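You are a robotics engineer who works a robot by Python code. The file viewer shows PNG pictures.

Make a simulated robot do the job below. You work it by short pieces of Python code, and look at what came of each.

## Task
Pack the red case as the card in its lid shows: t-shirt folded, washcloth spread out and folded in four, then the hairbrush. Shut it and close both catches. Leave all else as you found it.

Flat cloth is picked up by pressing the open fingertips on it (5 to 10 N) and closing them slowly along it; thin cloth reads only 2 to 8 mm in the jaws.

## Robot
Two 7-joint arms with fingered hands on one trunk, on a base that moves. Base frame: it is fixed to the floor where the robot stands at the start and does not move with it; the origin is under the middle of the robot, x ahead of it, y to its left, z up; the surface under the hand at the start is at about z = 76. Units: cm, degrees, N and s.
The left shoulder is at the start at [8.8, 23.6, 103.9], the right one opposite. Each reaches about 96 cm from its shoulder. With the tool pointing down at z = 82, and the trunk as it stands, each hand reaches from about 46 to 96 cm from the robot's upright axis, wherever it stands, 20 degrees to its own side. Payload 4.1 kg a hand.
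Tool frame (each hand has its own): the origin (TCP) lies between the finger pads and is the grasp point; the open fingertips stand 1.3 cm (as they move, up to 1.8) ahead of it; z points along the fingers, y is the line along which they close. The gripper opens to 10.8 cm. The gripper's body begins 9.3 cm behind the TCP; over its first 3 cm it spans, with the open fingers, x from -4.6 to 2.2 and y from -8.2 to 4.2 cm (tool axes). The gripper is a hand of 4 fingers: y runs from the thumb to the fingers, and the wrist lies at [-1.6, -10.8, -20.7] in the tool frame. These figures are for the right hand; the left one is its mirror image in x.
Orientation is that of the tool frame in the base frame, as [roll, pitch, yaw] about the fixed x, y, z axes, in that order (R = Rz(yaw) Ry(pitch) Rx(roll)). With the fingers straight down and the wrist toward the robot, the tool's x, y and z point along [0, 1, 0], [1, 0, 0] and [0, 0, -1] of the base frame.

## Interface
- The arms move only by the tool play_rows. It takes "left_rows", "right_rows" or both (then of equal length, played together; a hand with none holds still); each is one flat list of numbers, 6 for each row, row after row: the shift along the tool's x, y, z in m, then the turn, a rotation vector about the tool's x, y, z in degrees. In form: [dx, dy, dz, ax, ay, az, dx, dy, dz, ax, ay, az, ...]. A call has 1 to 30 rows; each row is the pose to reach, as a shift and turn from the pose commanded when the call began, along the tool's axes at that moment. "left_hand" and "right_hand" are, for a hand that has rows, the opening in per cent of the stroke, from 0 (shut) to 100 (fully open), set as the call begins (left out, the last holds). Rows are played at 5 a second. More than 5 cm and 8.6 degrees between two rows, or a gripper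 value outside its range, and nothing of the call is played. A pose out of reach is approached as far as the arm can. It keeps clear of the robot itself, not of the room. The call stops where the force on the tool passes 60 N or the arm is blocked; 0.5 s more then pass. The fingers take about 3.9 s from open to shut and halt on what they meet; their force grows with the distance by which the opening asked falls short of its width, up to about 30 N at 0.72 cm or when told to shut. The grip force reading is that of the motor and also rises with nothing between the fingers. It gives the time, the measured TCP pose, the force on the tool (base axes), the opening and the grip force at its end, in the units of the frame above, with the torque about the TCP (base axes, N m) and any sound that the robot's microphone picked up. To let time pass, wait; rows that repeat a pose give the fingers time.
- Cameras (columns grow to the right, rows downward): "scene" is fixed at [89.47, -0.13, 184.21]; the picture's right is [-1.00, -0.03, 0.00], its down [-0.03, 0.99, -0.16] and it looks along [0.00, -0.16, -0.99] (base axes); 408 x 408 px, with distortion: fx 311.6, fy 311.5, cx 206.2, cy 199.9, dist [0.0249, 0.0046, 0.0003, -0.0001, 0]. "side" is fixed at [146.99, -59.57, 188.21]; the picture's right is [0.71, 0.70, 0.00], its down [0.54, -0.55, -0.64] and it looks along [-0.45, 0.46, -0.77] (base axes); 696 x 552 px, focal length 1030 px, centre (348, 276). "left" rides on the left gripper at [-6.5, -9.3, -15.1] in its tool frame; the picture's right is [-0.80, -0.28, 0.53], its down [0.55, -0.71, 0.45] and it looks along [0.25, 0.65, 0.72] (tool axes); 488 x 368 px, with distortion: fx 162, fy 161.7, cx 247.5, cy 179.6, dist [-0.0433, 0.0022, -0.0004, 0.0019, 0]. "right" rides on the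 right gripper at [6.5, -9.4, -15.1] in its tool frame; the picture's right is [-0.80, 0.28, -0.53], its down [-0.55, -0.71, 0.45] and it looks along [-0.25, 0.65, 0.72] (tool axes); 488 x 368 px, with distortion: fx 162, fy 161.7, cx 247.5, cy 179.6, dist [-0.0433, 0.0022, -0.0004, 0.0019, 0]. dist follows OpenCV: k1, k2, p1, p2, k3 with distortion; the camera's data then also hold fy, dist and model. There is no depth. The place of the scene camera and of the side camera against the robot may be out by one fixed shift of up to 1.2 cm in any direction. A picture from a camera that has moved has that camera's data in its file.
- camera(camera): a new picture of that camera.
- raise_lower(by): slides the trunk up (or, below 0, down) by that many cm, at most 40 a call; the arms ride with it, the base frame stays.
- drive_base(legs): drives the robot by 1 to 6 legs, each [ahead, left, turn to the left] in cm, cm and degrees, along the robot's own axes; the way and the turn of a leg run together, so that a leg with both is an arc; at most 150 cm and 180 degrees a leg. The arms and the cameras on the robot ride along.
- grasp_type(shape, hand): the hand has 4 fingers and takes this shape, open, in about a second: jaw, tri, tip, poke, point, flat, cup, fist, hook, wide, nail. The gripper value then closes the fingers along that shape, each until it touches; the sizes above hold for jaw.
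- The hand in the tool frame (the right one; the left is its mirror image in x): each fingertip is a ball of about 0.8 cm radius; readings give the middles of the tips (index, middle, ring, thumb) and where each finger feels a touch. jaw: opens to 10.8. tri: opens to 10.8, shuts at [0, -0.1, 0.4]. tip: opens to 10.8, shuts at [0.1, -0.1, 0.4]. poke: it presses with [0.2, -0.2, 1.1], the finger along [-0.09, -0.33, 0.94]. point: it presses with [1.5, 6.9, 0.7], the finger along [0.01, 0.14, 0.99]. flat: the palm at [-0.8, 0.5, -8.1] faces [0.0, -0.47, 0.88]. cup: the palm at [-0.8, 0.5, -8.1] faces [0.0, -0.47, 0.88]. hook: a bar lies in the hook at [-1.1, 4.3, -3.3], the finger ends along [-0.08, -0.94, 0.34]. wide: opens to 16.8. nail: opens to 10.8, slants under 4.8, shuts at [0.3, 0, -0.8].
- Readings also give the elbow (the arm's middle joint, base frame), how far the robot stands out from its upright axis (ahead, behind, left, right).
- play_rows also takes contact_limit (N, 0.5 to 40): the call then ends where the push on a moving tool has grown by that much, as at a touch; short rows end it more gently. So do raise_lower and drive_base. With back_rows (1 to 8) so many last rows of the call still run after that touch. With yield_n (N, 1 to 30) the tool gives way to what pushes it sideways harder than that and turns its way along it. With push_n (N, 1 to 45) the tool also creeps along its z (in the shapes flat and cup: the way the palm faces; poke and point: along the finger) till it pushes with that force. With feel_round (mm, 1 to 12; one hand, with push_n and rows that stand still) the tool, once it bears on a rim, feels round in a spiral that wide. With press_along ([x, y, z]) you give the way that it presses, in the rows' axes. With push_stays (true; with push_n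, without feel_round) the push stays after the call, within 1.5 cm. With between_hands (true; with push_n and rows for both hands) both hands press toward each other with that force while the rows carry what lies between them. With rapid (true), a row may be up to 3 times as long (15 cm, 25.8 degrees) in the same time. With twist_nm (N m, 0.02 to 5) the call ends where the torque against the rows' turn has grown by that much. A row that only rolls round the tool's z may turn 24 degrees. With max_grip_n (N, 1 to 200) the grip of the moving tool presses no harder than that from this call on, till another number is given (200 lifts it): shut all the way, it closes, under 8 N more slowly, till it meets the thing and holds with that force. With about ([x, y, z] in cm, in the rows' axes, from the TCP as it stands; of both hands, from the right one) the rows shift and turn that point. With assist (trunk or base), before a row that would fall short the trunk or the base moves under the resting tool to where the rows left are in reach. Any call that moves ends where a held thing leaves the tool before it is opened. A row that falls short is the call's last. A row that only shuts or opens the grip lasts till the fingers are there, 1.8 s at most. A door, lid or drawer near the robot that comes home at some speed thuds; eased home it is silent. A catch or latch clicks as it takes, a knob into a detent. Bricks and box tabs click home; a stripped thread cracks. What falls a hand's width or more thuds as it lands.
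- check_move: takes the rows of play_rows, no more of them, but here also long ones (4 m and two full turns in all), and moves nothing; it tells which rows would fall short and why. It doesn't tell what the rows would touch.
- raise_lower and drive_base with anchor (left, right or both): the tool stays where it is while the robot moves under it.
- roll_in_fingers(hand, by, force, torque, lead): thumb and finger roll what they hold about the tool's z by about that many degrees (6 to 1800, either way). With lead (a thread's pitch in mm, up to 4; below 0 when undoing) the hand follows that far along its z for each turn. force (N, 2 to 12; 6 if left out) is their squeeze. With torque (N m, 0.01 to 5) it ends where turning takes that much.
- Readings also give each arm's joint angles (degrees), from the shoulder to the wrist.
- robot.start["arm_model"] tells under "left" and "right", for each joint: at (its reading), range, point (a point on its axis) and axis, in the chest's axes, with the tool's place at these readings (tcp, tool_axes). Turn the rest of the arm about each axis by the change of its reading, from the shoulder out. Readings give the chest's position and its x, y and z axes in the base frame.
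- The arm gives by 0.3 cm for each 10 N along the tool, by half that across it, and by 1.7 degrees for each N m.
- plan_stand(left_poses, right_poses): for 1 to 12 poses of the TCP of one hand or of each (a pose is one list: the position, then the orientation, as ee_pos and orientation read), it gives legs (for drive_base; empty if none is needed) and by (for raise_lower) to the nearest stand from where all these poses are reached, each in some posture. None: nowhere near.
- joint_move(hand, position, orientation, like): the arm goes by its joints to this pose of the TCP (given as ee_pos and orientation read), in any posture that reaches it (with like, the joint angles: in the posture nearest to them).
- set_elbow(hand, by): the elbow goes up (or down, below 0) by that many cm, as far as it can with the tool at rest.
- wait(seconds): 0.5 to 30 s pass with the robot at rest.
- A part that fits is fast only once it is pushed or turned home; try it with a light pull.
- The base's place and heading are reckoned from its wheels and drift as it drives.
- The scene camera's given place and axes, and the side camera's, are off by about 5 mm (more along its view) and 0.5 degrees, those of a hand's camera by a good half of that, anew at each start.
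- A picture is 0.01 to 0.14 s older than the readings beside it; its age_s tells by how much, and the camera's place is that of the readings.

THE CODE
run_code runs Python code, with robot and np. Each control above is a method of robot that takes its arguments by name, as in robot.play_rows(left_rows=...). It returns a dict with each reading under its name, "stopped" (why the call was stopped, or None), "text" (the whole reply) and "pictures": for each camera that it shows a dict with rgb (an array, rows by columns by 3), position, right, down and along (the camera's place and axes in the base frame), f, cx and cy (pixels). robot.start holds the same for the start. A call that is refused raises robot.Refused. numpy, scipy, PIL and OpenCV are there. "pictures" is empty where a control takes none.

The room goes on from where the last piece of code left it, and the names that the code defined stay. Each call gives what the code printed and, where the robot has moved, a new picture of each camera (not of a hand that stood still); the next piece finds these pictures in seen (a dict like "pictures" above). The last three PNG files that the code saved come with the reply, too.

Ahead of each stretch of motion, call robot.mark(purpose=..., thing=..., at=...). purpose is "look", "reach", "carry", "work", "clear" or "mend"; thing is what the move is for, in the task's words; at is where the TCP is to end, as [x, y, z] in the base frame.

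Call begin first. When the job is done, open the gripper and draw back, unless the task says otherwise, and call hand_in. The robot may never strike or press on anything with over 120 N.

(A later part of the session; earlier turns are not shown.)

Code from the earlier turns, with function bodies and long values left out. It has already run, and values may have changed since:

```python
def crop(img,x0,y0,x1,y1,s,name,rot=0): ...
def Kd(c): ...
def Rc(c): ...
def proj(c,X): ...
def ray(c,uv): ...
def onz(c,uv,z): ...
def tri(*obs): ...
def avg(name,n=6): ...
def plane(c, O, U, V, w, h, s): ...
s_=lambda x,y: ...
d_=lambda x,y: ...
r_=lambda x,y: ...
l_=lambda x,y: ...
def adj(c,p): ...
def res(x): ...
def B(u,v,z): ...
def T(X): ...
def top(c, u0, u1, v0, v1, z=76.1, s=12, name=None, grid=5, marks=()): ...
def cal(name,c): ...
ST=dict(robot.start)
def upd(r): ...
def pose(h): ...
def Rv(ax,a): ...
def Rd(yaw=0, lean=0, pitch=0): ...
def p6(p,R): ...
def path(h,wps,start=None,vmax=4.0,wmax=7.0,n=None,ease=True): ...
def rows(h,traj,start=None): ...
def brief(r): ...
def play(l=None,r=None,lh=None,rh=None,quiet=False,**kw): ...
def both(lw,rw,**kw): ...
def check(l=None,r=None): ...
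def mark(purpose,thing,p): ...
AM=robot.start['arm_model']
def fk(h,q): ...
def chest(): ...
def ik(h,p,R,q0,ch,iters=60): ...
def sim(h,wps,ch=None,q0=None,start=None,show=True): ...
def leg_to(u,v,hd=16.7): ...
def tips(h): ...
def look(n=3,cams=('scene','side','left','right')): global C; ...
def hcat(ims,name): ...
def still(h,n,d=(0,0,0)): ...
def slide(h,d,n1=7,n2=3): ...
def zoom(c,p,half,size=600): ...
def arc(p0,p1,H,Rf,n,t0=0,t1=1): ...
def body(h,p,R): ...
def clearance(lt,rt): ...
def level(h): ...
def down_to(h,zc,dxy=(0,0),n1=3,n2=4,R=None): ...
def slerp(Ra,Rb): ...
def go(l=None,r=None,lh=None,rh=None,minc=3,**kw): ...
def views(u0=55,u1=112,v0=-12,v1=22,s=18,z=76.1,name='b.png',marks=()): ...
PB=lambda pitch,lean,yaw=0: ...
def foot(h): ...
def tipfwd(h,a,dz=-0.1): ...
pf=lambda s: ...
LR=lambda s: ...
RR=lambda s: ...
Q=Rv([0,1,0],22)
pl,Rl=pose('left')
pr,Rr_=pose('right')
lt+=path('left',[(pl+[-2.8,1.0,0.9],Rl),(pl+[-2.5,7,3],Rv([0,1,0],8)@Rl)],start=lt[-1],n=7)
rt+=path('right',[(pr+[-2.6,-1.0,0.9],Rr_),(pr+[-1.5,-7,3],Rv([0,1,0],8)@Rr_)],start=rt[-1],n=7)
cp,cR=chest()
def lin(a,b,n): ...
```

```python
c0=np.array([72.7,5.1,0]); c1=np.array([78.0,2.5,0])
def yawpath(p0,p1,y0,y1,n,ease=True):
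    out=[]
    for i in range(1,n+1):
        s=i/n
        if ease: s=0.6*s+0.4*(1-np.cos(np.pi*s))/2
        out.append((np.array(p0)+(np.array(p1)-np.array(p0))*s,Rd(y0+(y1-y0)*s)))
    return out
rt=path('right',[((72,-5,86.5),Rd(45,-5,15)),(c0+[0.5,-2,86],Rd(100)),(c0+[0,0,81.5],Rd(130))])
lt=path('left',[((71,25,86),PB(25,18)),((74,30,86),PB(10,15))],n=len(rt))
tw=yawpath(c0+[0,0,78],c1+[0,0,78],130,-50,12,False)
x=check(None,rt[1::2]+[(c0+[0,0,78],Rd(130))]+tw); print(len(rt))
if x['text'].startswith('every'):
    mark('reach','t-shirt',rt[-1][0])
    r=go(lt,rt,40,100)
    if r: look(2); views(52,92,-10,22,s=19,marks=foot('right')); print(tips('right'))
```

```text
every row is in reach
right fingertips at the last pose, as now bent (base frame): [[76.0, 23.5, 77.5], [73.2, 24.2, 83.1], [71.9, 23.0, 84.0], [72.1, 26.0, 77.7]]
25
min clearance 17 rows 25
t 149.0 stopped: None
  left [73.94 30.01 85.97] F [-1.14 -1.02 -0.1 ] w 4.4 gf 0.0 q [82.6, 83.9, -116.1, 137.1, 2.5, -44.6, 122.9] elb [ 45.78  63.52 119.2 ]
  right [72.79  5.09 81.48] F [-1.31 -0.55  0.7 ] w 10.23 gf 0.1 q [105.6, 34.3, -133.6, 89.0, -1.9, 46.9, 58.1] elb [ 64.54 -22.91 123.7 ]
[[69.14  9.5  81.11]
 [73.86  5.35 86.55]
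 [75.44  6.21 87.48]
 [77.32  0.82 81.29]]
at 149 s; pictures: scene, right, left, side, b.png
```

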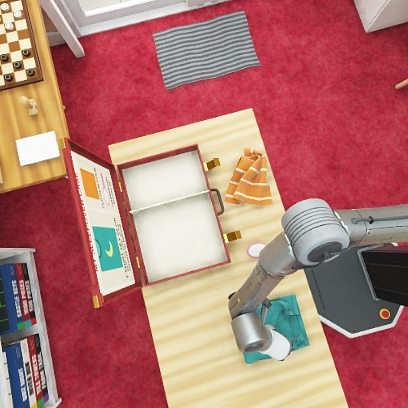

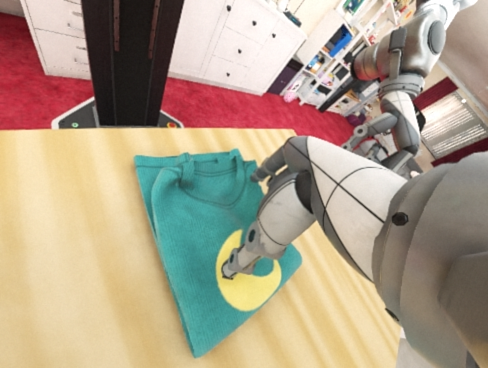

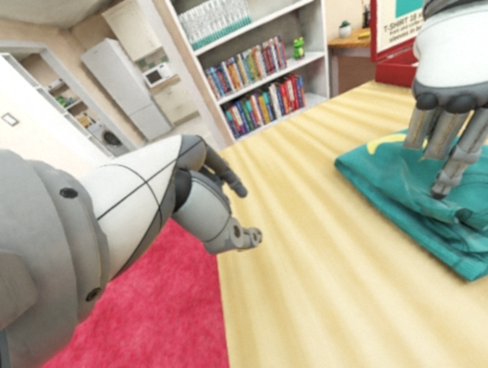

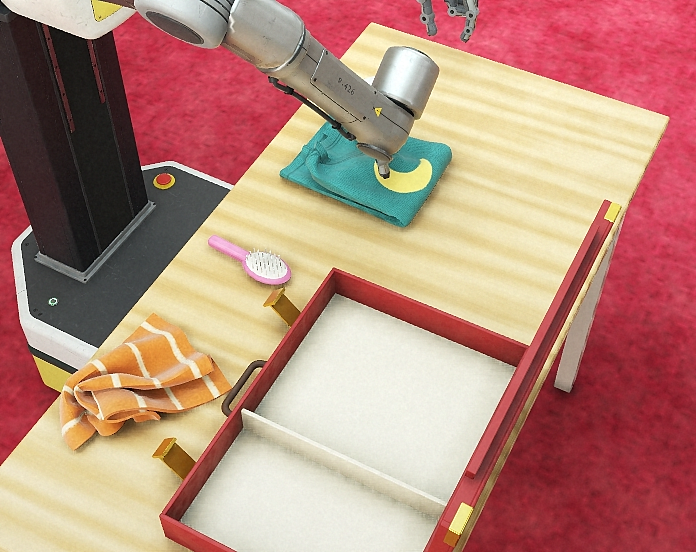

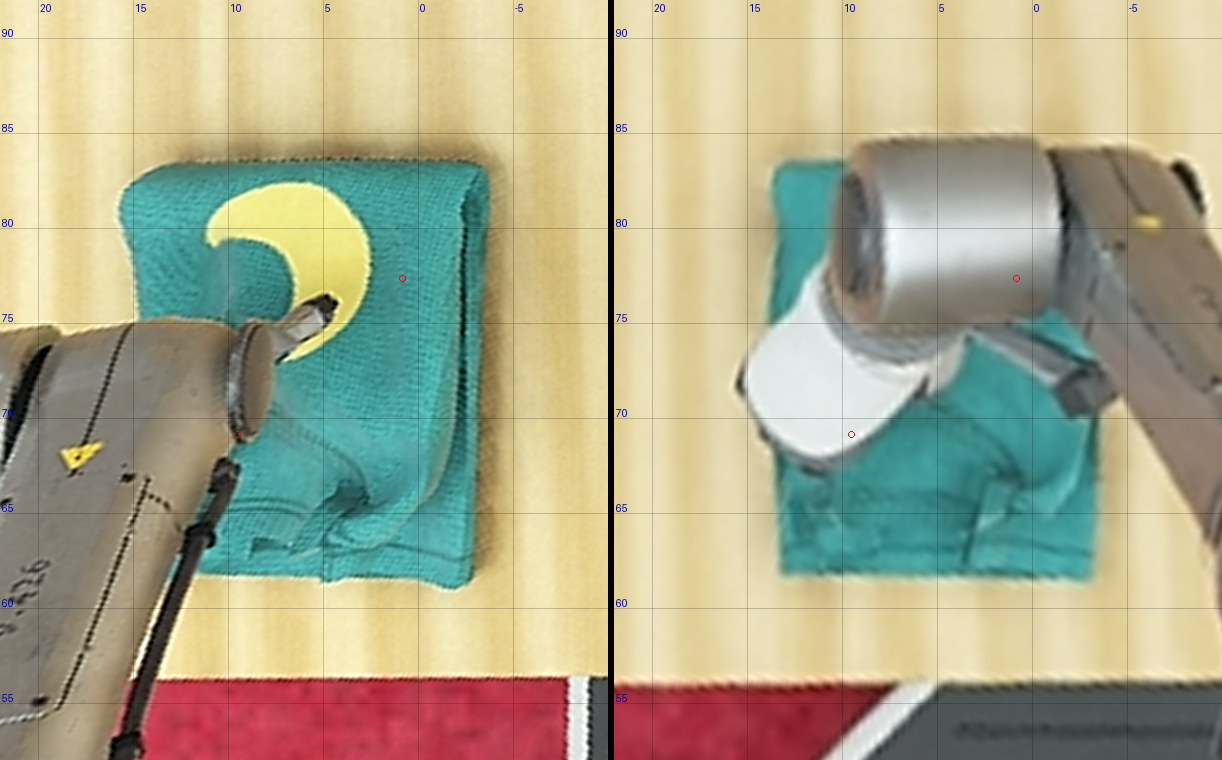

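```python
mark('reach','t-shirt',(72.8,5.1,78))
r=play(None,down_to('right',77.9,(-0.3,0),n1=4,n2=5),push_n=6)
p,R=pose('right'); print(tips('right')[[0,3]])
def turnpath(p,R,d,ang,n):
    out=[]
    for i in range(1,n+1):
        s=i/n; s=0.7*s+0.3*(1-np.cos(np.pi*s))/2
        out.append((p+np.array(d)*s,Rv([0,0,1],ang*s)@R))
    return out
tw=turnpath(p,R,(5.4,-2.6,0),-180,30); x=check(None,tw)
```

```text
t 151.3 stopped: None
  left [73.94 30.02 85.97] F [-1.78 -0.72  0.2 ] w 4.4 gf 0.1 q [82.6, 83.9, -116.1, 137.1, 2.5, -44.6, 122.9] elb [ 45.78  63.52 119.2 ]
  right [72.47  5.1  78.53] F [ 1.25 -0.69  3.9 ] w 10.31 gf 0.0 q [102.1, 33.2, -133.3, 87.7, -2.1, 45.6, 56.7] elb [ 65.17 -22.89 121.3 ]
[[68.58  9.77 78.29]
 [77.    0.85 78.26]]
every row is in reach
right fingertips at the last pose, as now bent (base frame): [[79.0, 21.4, 78.3], [72.9, 24.2, 83.6], [71.6, 22.9, 84.4], [68.6, 27.4, 78.2]]
at 152 s; pictures: scene, right, side
```

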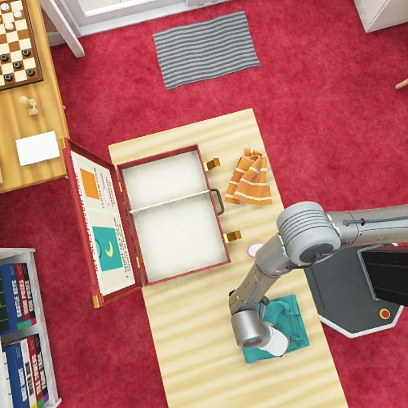

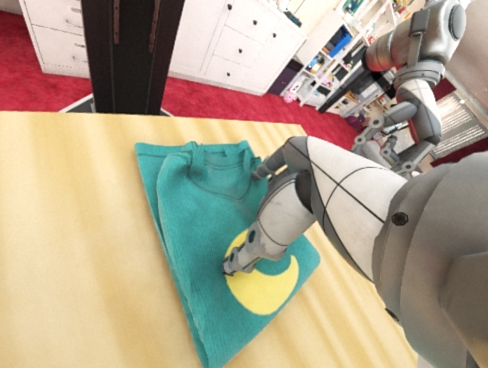

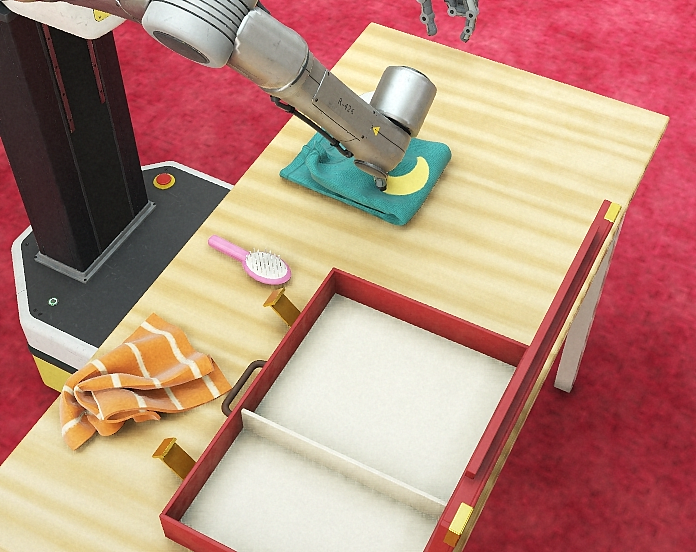

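```python
p,R=pose('right'); p_tw,R_tw=p.copy(),R.copy()
tw=[(p+[0,0,-0.15],R)]+turnpath(p+[0,0,-0.15],R,(2.6,-0.9,0),-60,10)
mark('work','t-shirt',(78,2.5,78.4))
r=go(None,tw,push_n=7)
look(2); views(54,96,-14,22,s=17,marks=foot('right')); print(tips('right')[[0,3]])
```

```text
min clearance 18 rows 11
t 154.5 stopped: None
  left [73.91 30.02 85.98] F [-1.66  0.39 -0.6 ] w 4.4 gf 0.1 q [82.6, 83.9, -116.1, 137.0, 2.6, -44.5, 122.9] elb [ 45.78  63.52 119.2 ]
  right [75.07  4.22 78.05] F [1.26 1.08 7.1 ] w 10.02 gf 0.0 q [97.1, 45.9, -127.0, 110.4, 12.1, -5.3, 82.5] elb [ 62.83 -31.38 120.2 ]
[[77.11  9.81 77.87]
 [73.76 -1.51 77.71]]
at 160 s; pictures: scene, right, side, b.png
```

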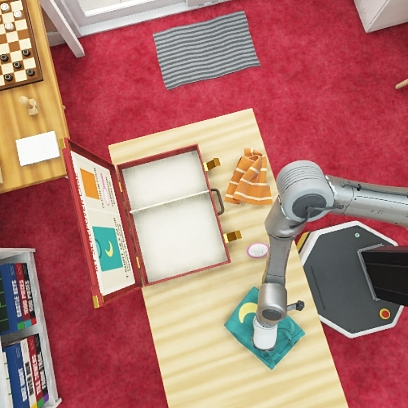

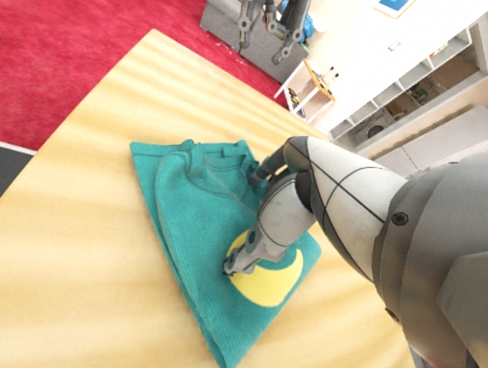

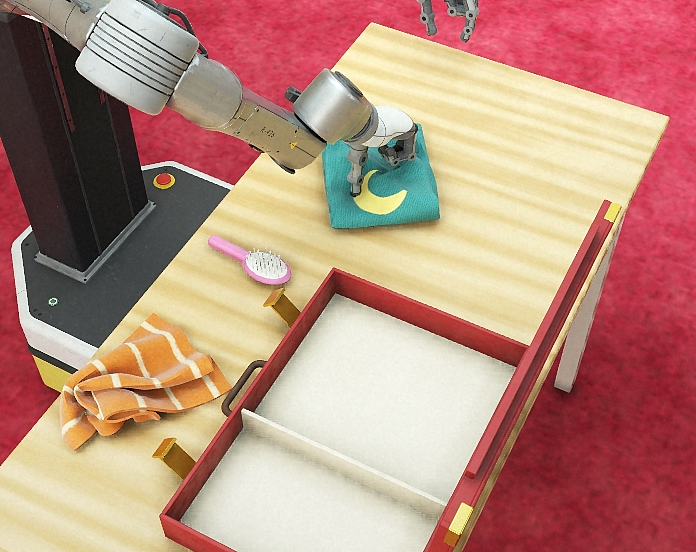

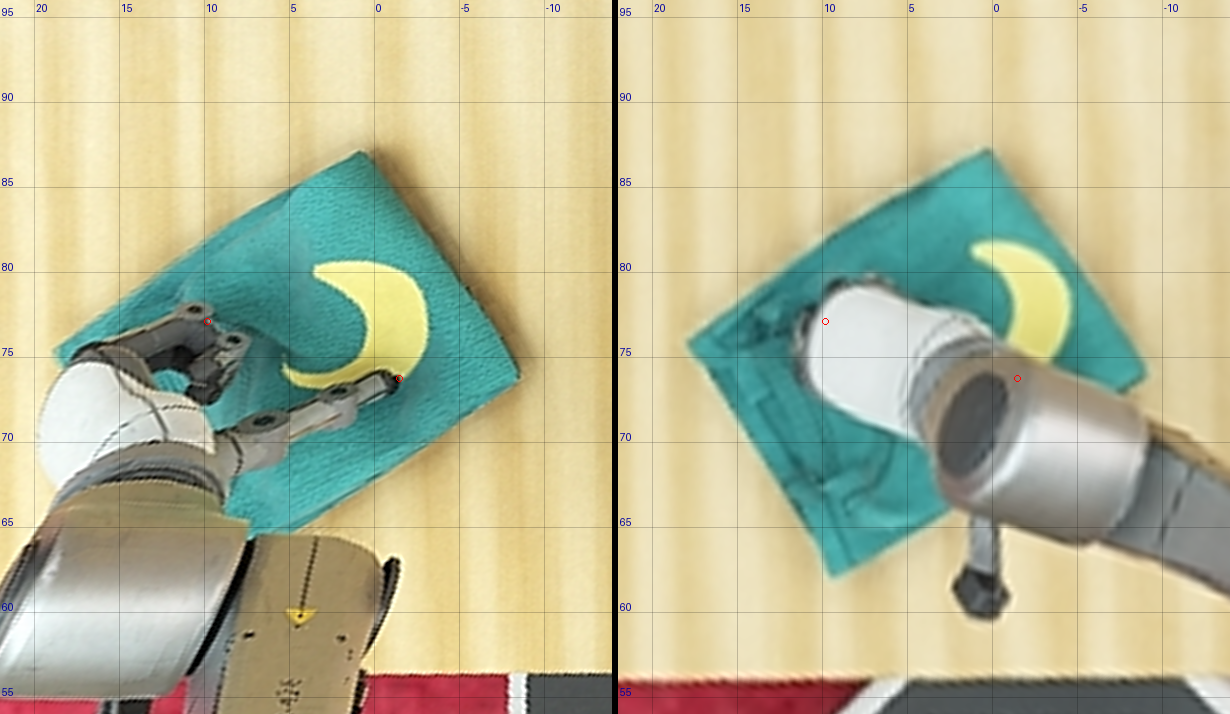

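```python
p,R=pose('right')
tw=turnpath(p,R,(3.4,-1.7,0),-124,21)
mark('work','t-shirt',tw[-1][0])
r=go(None,tw,push_n=6)
look(2); views(58,96,-14,22,s=17,marks=foot('right')); print(tips('right')[[0,3]])
```

```text
min clearance 11 rows 21
t 166.2 stopped: None
  left [73.92 30.01 85.98] F [-0.83  0.35 -0.1 ] w 4.4 gf 0.0 q [82.7, 83.8, -116.1, 137.1, 2.6, -44.6, 122.8] elb [ 45.78  63.52 119.2 ]
  right [78.44  2.42 78.11] F [ 0.57 -0.9   5.1 ] w 9.59 gf 0.0 q [86.0, 27.8, -98.2, 109.5, 63.7, -100.9, 156.5] elb [ 66.2  -21.53 111.  ]
[[81.49 -1.85 77.75]
 [74.43  6.71 77.76]]
at 172 s; pictures: scene, right, side, b.png
```

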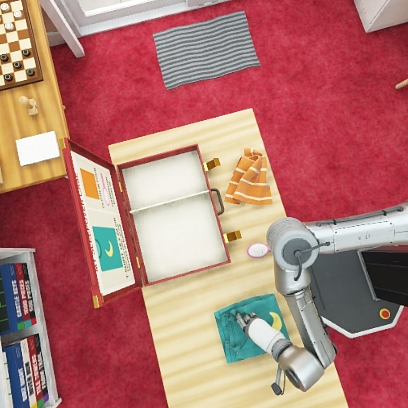

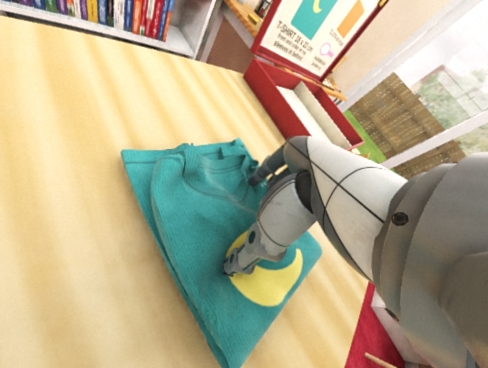

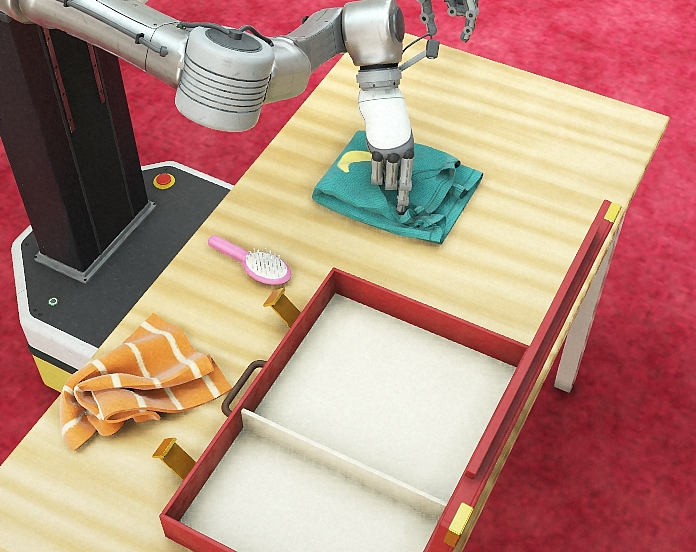

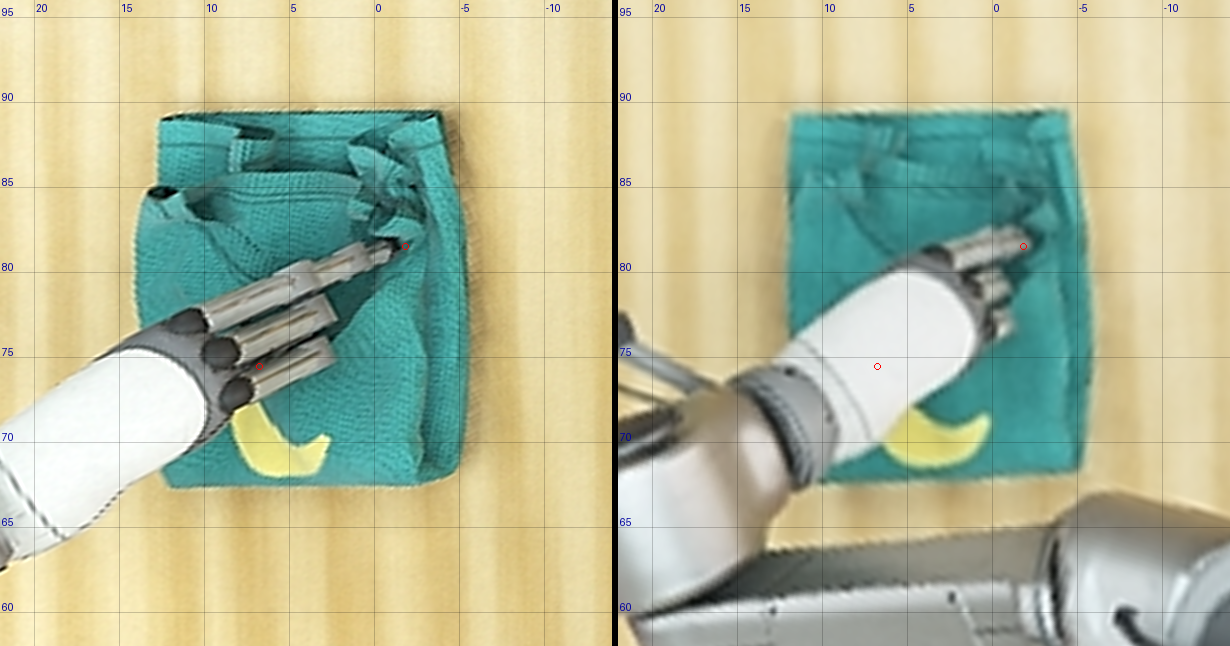

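```python
p,R=pose('right')
rt=path('right',[(p+[0,0,4],R),((74,11,86),PB(0,-16))],vmax=3.5)
lt=path('left',[((73,33,86),PB(0,18))],n=len(rt))
mark('clear','t-shirt',rt[-1][0])
r=go(lt,rt[:],50,100 if False else None) if False else None
r=go(None,rt[:3],quiet=True)
rt=path('right',[((74,11,86),PB(0,-16))],vmax=3.5); lt=path('left',[((73,33,86),PB(0,18))],n=len(rt))
mark('reach','t-shirt',(74,-11,86))
r=go(lt,rt,50,50)
if r:
    r=upd(robot.drive_base(legs=[leg_to(19,-15.5)])); brief(r); print(T(np.r_[ST['robot x, y, heading'][:2],0]),ST['robot x, y, heading'])
    look(3); views(58,96,-14,22,s=17)
    hcat([top(C['left'],58,112,-40,16,s=13),top(C['right'],58,112,-40,16,s=13)],'a.png')
```

```text
min clearance 11 rows 3
min clearance 12 rows 10
t 176.7 stopped: None
  left [73.01 33.01 86.  ] F [-2.41 -0.74 -0.2 ] w 5.32 gf 0.0 q [90.3, 88.3, -121.9, 135.1, 18.8, -32.7, 113.9] elb [ 43.36  64.15 122.  ]
  right [73.97 10.98 85.98] F [-0.08  0.44 -0.4 ] w 5.43 gf 0.0 q [87.6, 40.9, -98.5, 128.7, 34.5, -70.7, 127.6] elb [ 64.38 -29.34 114.8 ]
t 179.1 stopped: None
  left [72.73 11.32 85.97] F [-3.03 -0.34  0.4 ] w 5.32 gf 0.1 q [90.4, 88.2, -122.0, 135.1, 19.0, -32.9, 113.8] elb [ 42.8   42.08 122.  ]
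  right [ 73.87 -10.7   85.97] F [ 0.55 -0.27  1.5 ] w 5.43 gf 0.1 q [87.6, 40.8, -98.4, 128.6, 34.5, -70.7, 127.7] elb [ 64.63 -51.13 114.7 ]
[ 18.86 -15.72   0.  ] [22.58, -9.64, 17.1]
at 179 s; pictures: scene, right, left, side, b.png, a.png
```

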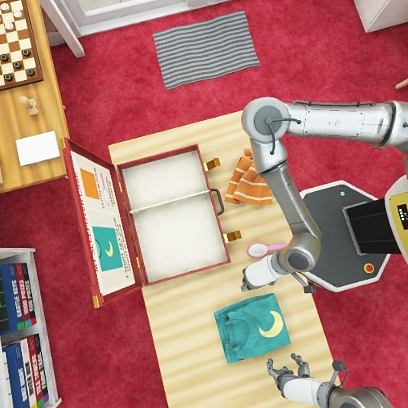

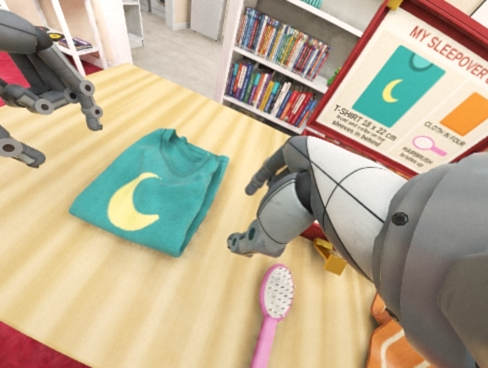

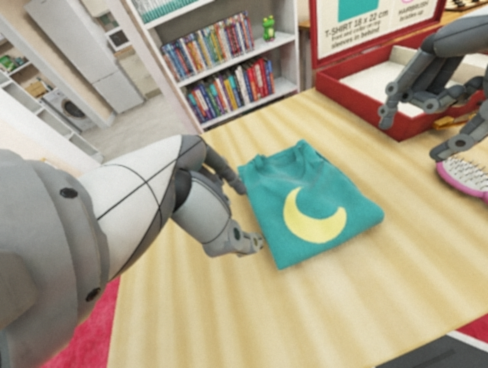

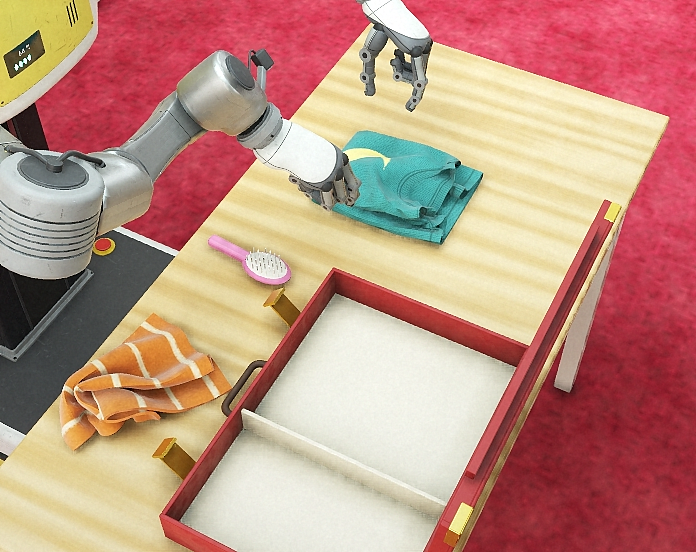

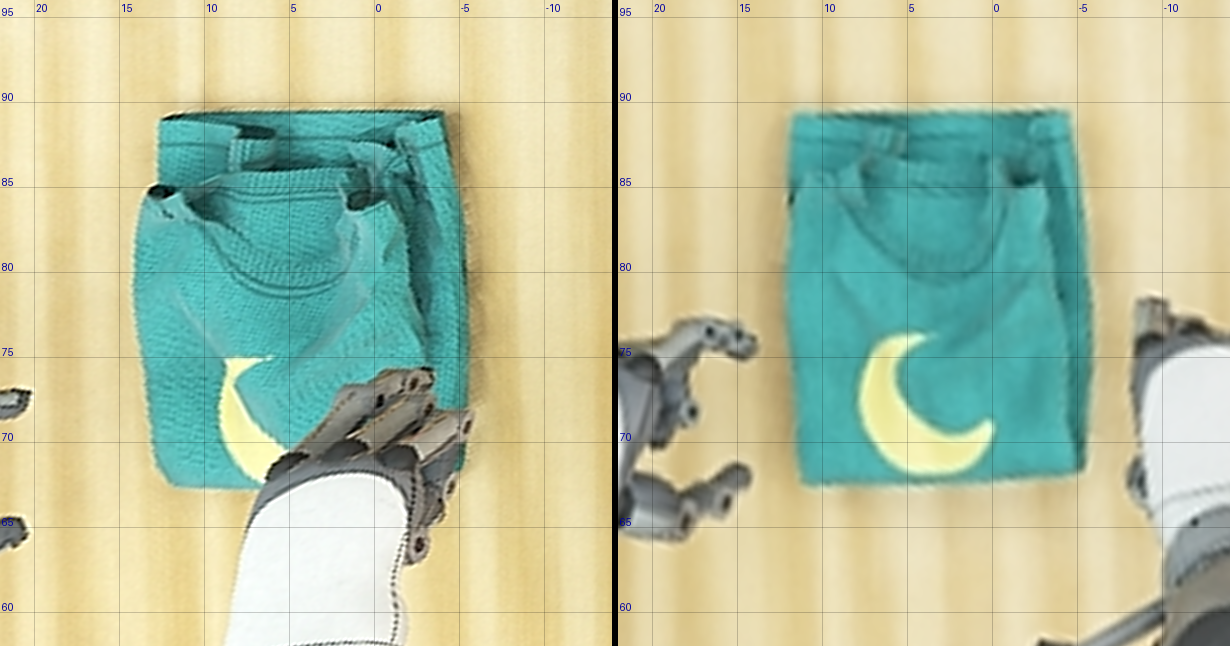

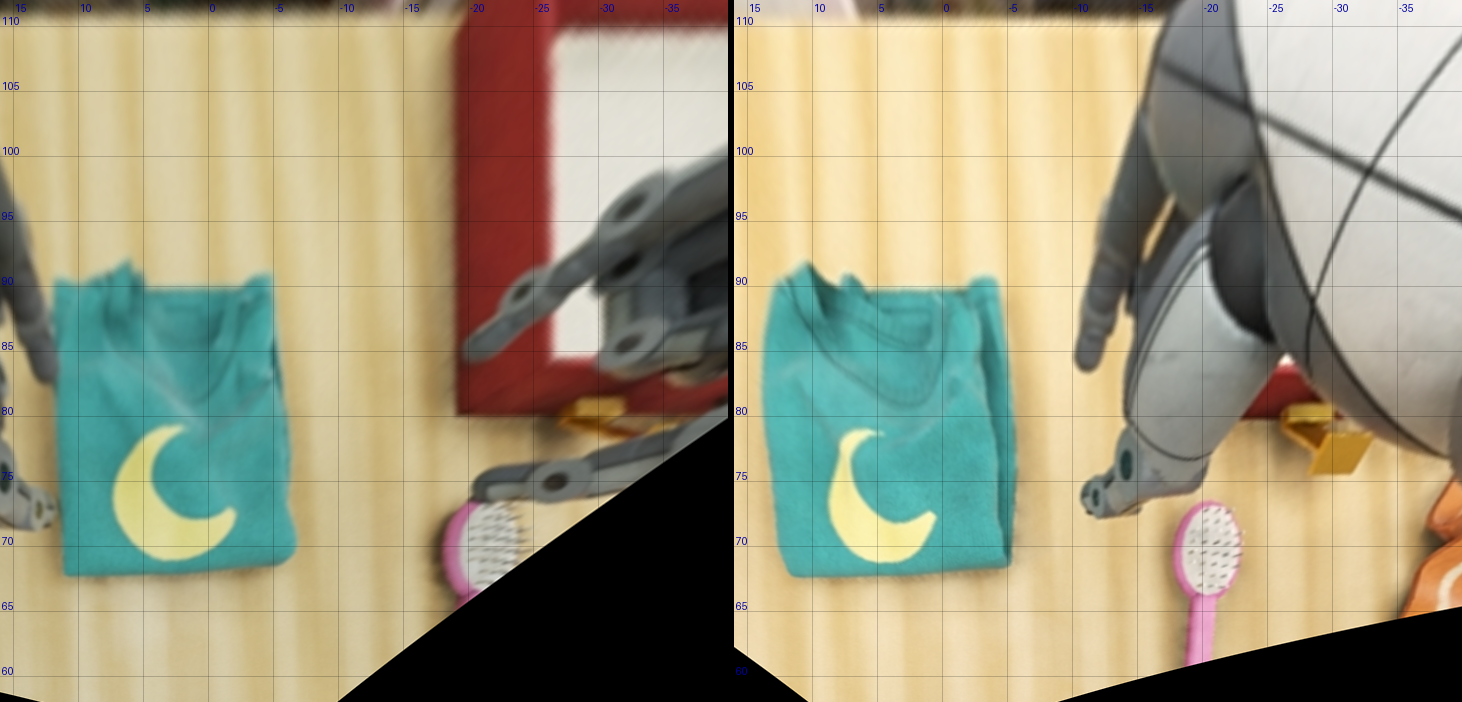

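```python
lt,rt=both([((70.2,9.6,83),PB(8,20)),((69.8,9.2,80.2),PB(8,20))],[((71,-5,84),PB(8,-20)),((70.5,-3.0,80.2),PB(8,-20))],vmax=2.5)
mark('reach','t-shirt',lt[-1][0])
r=go(lt,rt,50,50)
if r:
    look(3); m=foot('left')+foot('right'); print(tips('left')[[0,3]],tips('right')[[0,3]])
    hcat([top(C['left'],60,82,-9,15,z=77.2,s=26,marks=m),top(C['right'],60,82,-9,15,z=77.2,s=26,marks=m)],'a.png')
ch=chest()
for h,v,sg in(('left',-25.6,1),('right',-37.8,-1)):
    v0=pose(h)[0][1]
    sim(h,[((72,v0,77.8),PB(8,20*sg)),((82,v0,97),PB(0,20*sg)),((86,v0,104),PB(0,20*sg)),((96,v,104),PB(10,20*sg)),((102,v,98),PB(10,20*sg)),((95,v,88),PB(10,16*sg)),((86,v,79),PB(0,12*sg))])
```

```text
min clearance 5 rows 6
t 180.8 stopped: None
  left [69.76  9.22 80.2 ] F [-1.52  0.14  0.7 ] w 5.32 gf 0.1 q [68.0, 85.2, -112.7, 133.9, -13.7, -38.6, 132.2] elb [ 43.05  43.25 115.2 ]
  right [70.5  -3.03 80.23] F [ 1.24 -1.1   1.7 ] w 5.43 gf 0.1 q [80.2, 25.7, -102.9, 122.8, 16.6, -81.1, 138.0] elb [ 65.95 -43.28 106.5 ]
[[73.13  9.11 80.32]
 [66.36  9.38 79.34]] [[74.02 -2.85 80.33]
 [67.03 -3.21 79.37]]
left [72.    9.22 77.8 ] err 0.00 margin 16 [  65.   81. -110.  128.  -14.  -37.  133.] elb [ 45.  43. 113.] wr [59. 18. 95.]
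left [82.    9.22 97.  ] err 0.00 margin 14 [ 107.   82. -117.  124.   59.  -31.   91.] elb [ 46.  39. 127.] wr [ 71.  18. 116.]
left [ 86.     9.22 104.  ] err 0.00 margin 22 [ 113.   79. -112.  116.   82.  -35.   74.] elb [ 47.  37. 130.] wr [ 75.  18. 123.]
left [ 96.  -25.6 104. ] err 0.00 margin 28 [106.  33. -97.  88.  58. -47. 104.] elb [ 64.  12. 125.] wr [ 82. -17. 121.]
left [102.  -25.6  98. ] err 0.00 margin 48 [ 99.  25. -98.  72.  58. -41.  97.] elb [ 66.   9. 119.] wr [ 88. -17. 115.]
left [ 95.  -25.6  88. ] err 0.00 margin 49 [ 91.  27. -98.  86.  39. -51. 112.] elb [ 66.  11. 114.] wr [ 81. -18. 105.]
left [ 86.  -25.6  79. ] err 0.00 margin 48 [ 85.  25. -99.  95.  41. -59. 113.] elb [ 66.  11. 110.] wr [ 75. -20.  99.]
right [72.   -3.03 77.8 ] err 0.00 margin 26 [  77.   25. -103.  118.   14.  -77.  136.] elb [ 65. -44. 104.] wr [ 59. -12.  95.]
right [82.   -3.03 97.  ] err 0.00 margin 26 [ 93.  34. -83. 110.  52. -69. 113.] elb [ 66. -45. 118.] wr [ 71. -12. 116.]
right [ 86.    -3.03 104.  ] err 0.00 margin 36 [ 98.  34. -79. 102.  62. -67. 104.] elb [ 65. -44. 122.] wr [ 75. -12. 123.]
right [ 96.  -37.8 104. ] err 0.00 margin 36 [ 84.  70. -78. 102.  66. -43.  71.] elb [ 54. -66. 120.] wr [ 82. -46. 121.]
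right [102.  -37.8  98. ] err 0.00 margin 46 [ 81.  61. -80.  88.  66. -37.  65.] elb [ 58. -63. 116.] wr [ 88. -46. 115.]
right [ 95.  -37.8  88. ] err 0.00 margin 42 [ 68.  64. -79. 102.  41. -39.  83.] elb [ 55. -66. 110.] wr [ 81. -45. 105.]
right [ 86.  -37.8  79. ] err 0.00 margin 32 [ 62.  66. -82. 112.  38. -47.  87.] elb [ 53. -68. 108.] wr [ 75. -44.  99.]
at 181 s; pictures: scene, right, left, side, a.png
```

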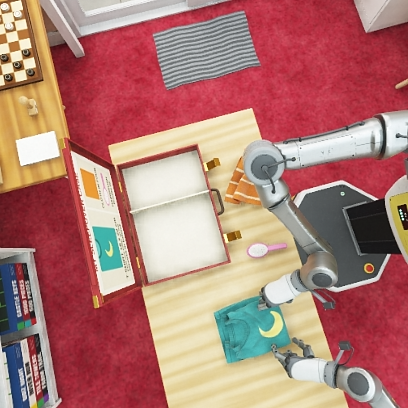

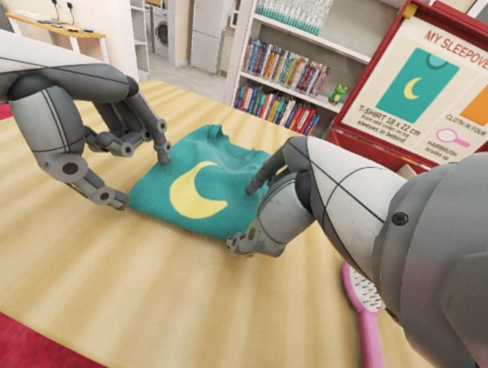

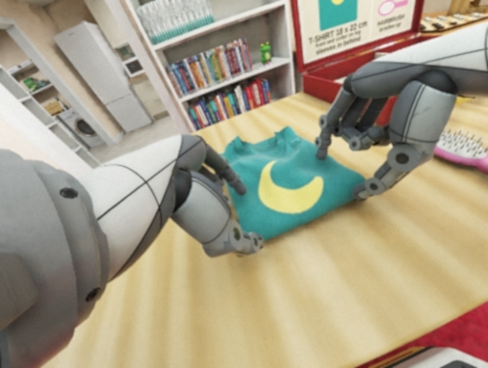

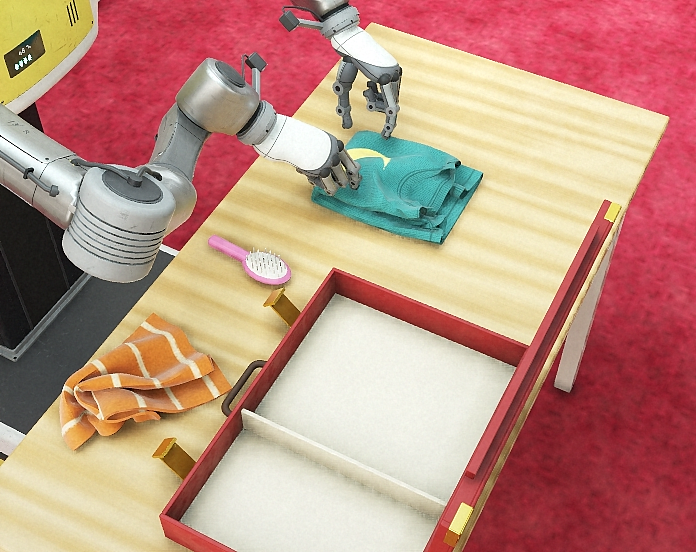

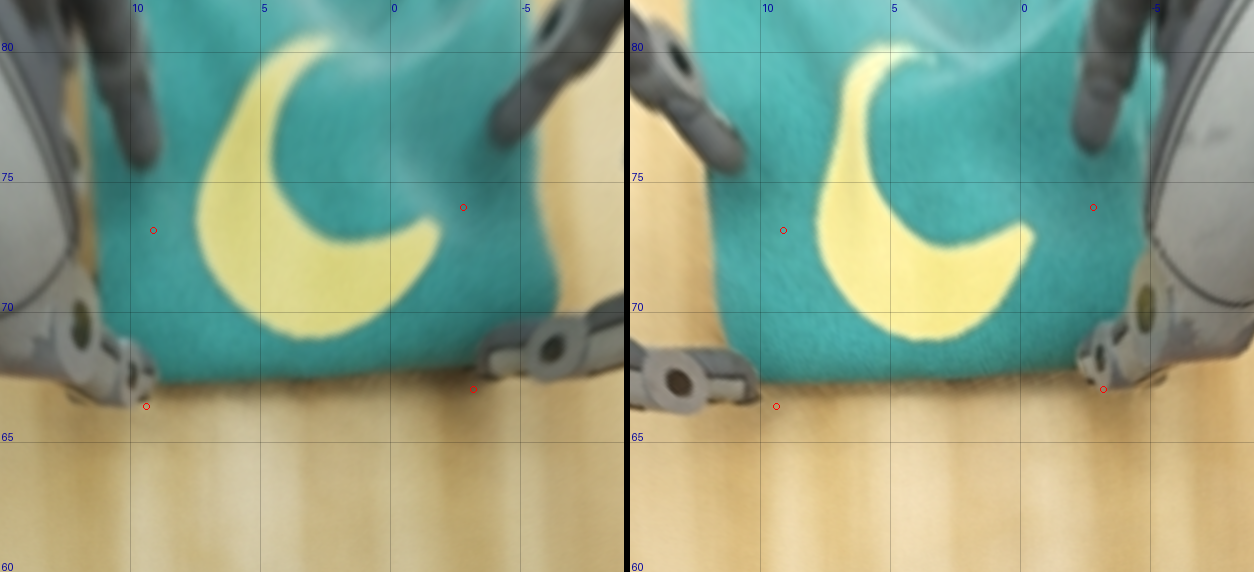

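```python
mark('reach','t-shirt',(69.8,9.2,77.8))
r=play(down_to('left',77.5,(-0.1,0),n1=4,n2=4,R=pose('left')[1]),down_to('right',77.5,(-0.2,0.3),n1=4,n2=4,R=pose('right')[1]),push_n=6)
print(tips('left')[[0,3]],tips('right')[[0,3]])
```

```text
t 182.5 stopped: None
  left [69.69  9.17 77.93] F [-0.95  1.02  2.1 ] w 5.43 gf 0.1 q [64.2, 83.1, -111.3, 131.4, -17.0, -38.9, 133.9] elb [ 43.61  43.09 113.5 ]
  right [70.21 -2.77 78.05] F [-0.34 -0.42  1.4 ] w 5.43 gf 0.1 q [77.8, 24.3, -104.1, 120.7, 14.2, -80.8, 138.2] elb [ 65.62 -42.97 104.6 ]
[[73.25  9.08 78.  ]
 [66.29  9.33 77.07]] [[73.73 -2.59 78.15]
 [66.74 -2.95 77.19]]
at 183 s; pictures: scene, right, left, side
```

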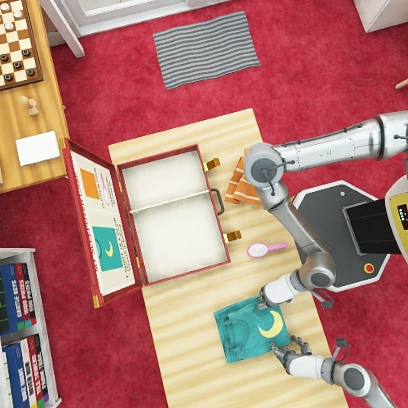

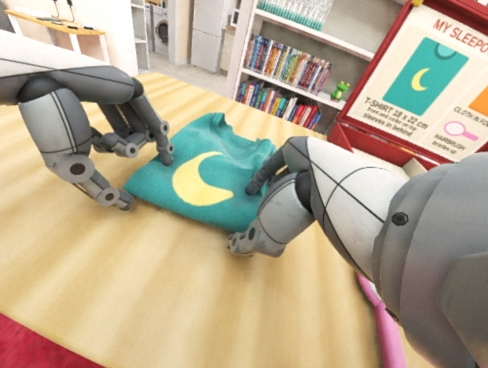

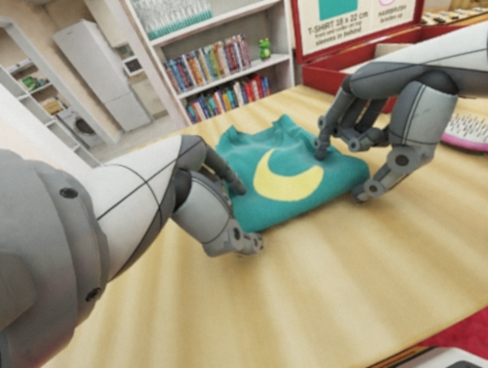

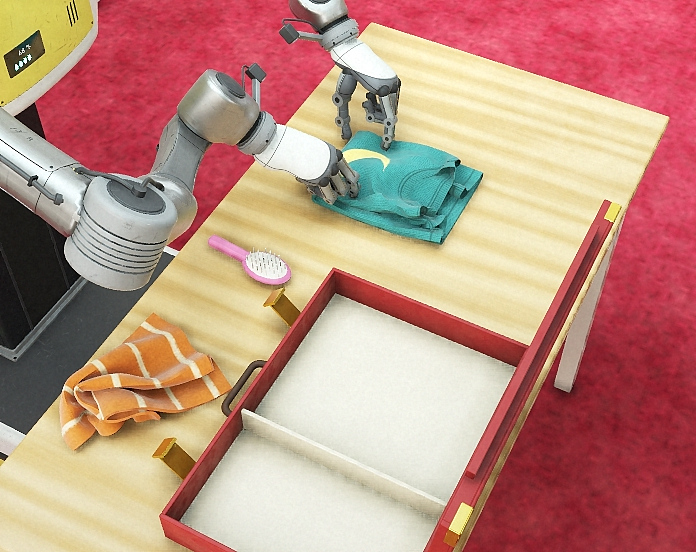

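```python
def edge_close(h,zi,zt,lean,s0=7.0,s1=2.3,n=13,back=0.8,yaw=0):
    idx=tips(h)[0].copy(); out=[]; fx=np.array(ST[h+'_fingertips'])[0]
    for i in range(1,n+1):
        s=max(s1,s0-0.55*max(0,i-0.5)); pit=np.degrees(np.arcsin((zi-zt)/s))
        R=Rv([0,0,1],yaw)@PB(pit,lean); tgt=np.array([idx[0],idx[1],zi])-Rv([0,0,1],yaw)@np.array([back*(s0-s)/(s0-s1),0,0])
        out.append((tgt-R@np.array([fx[0],s/2,0.4]),R))
    return out
mark('work','t-shirt',(71.5,9.2,77.8))
r=go(edge_close('left',77.65,76.85,20),edge_close('right',77.65,76.85,-20),0,0,push_n=6)
print(tips('left')[[0,3]],tips('right')[[0,3]])
look(2)
hcat([zoom(C['left'],pose('right')[0],7),zoom(C['right'],pose('left')[0],7)],'a.png')
crop(C['side']['rgb'],270,80,510,270,5,'b.png')
```

```text
min clearance 5 rows 13
t 185.9 stopped: None
  left [71.19  9.19 78.05] F [-1.06 -0.41  3.9 ] w 0.0 gf 30.3 q [54.4, 81.3, -104.3, 127.3, -35.6, -44.3, 141.1] elb [ 42.79  43.44 110.2 ]
  right [71.68 -2.85 77.95] F [-0.65  1.66  6.4 ] w 0.0 gf 29.4 q [75.5, 21.9, -108.3, 117.4, 0.8, -87.2, 139.2] elb [ 65.18 -42.   102.4 ]
[[71.93  8.91 77.83]
 [69.94  9.07 77.27]] [[72.3  -2.44 77.67]
 [70.54 -2.72 77.13]]
at 186 s; pictures: scene, right, left, side, a.png, b.png
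```

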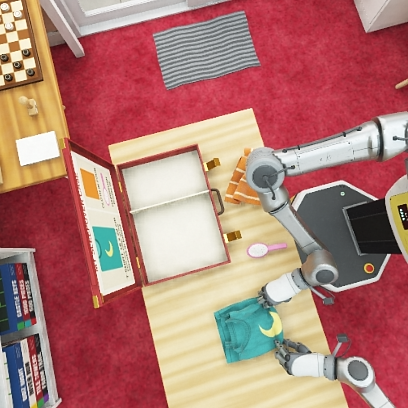

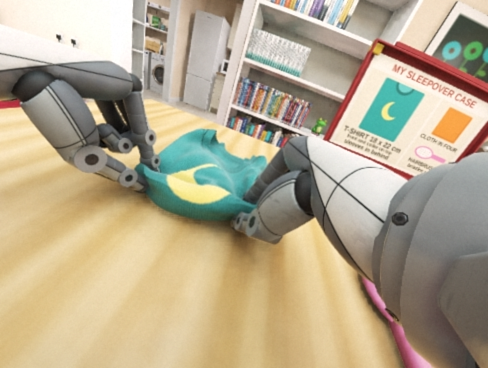

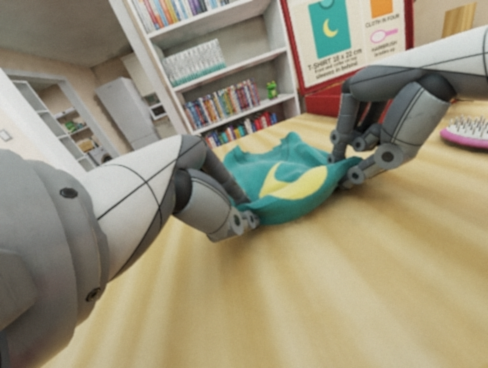

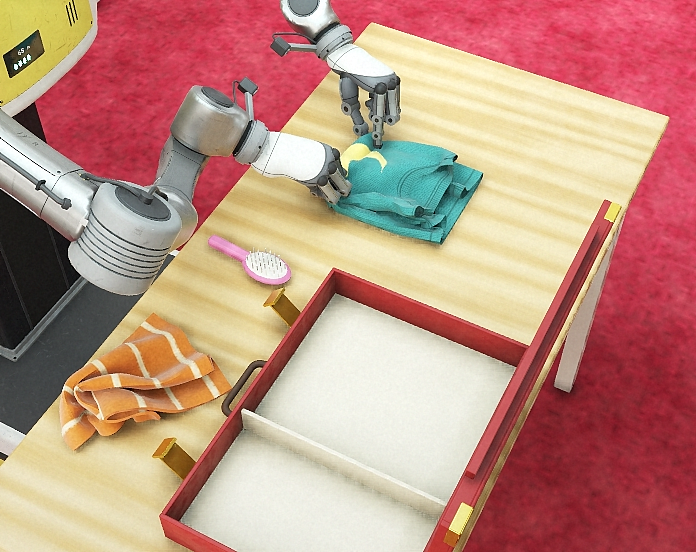

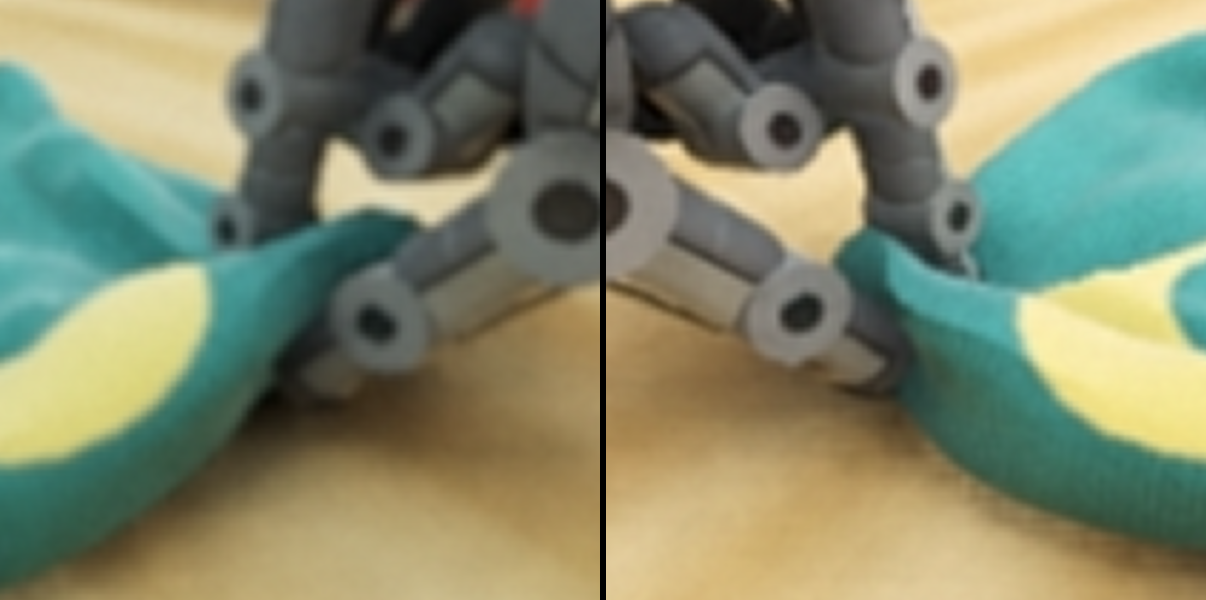

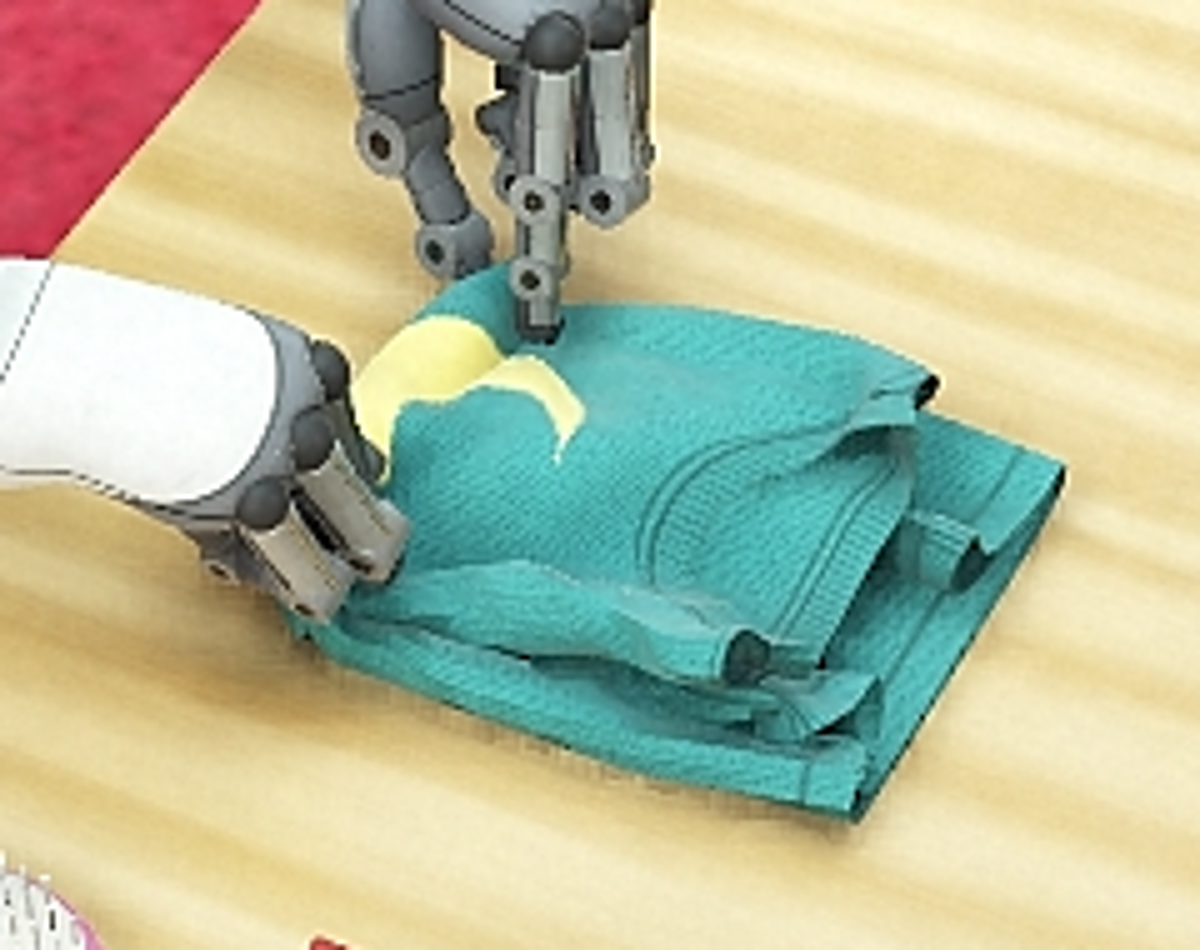

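```python
# thumb joints in the tool frame, from the picture of the left hand taken by the right camera
def unzoom(c,p,half,xy,size=600):
    uv=proj(c,B(*p))[0]; hp=half*c['f']/np.linalg.norm(B(*p)-c['position']); return uv-hp+np.array(xy)*2*hp/size
pl,Rl=pose('left'); pr,Rr_=pose('right')
for nm,xy,xt in(('thumb IP',(802-606,312),-0.9),('thumb MCP',(603-606,205),-1.2),('index DIP',(957-606,215),-1.0),('index PIP',(930-606,82),-1.2)):
    uv=unzoom(C['right'],pl,7,xy); o=Rl.T@(T(C['right']['position'])-pl); d=Rl.T@T(ray(C['right'],uv)); print(nm,o+d*(xt-o[0])/d[0])
lw=[(pl+[3,0,8],PB(30,20)),(pl+[9,0,17],PB(38,20)),(pl+[12,-2,24],PB(42,20))]
rw=[(pr+[2.5,0,8],PB(30,-20)),(pr+[8.5,0,17],PB(38,-20)),(pr+[11.5,-2,24],PB(42,-20))]
lt,rt=both(lw,rw,vmax=2.2)
mark('carry','t-shirt',lt[-1][0])
r=go(lt,rt)
look(2); crop(C['side']['rgb'],270,0,620,280,3.6,'b.png')
```

```text
thumb IP [-0.9  -2.1  -1.93]
thumb MCP [-1.2  -3.32 -5.29]
index DIP [-1.    1.36 -1.22]
index PIP [-1.2   2.25 -3.7 ]
min clearance 5 rows 16
t 190.4 stopped: None
  left [ 83.3    7.21 101.73] F [-3.4  -1.59 -0.4 ] w 0.0 gf 13.2 q [74.2, 85.5, -93.9, 128.3, -22.2, -43.9, 132.7] elb [ 44.15  42.4  117.9 ]
  right [ 83.17  -4.81 101.66] F [ 0.36  0.52 -0.5 ] w 0.0 gf 14.1 q [93.8, 34.6, -99.3, 119.5, 2.1, -83.8, 129.9] elb [ 65.74 -46.03 117.5 ]
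at 192 s; pictures: scene, right, left, side, b.png
```

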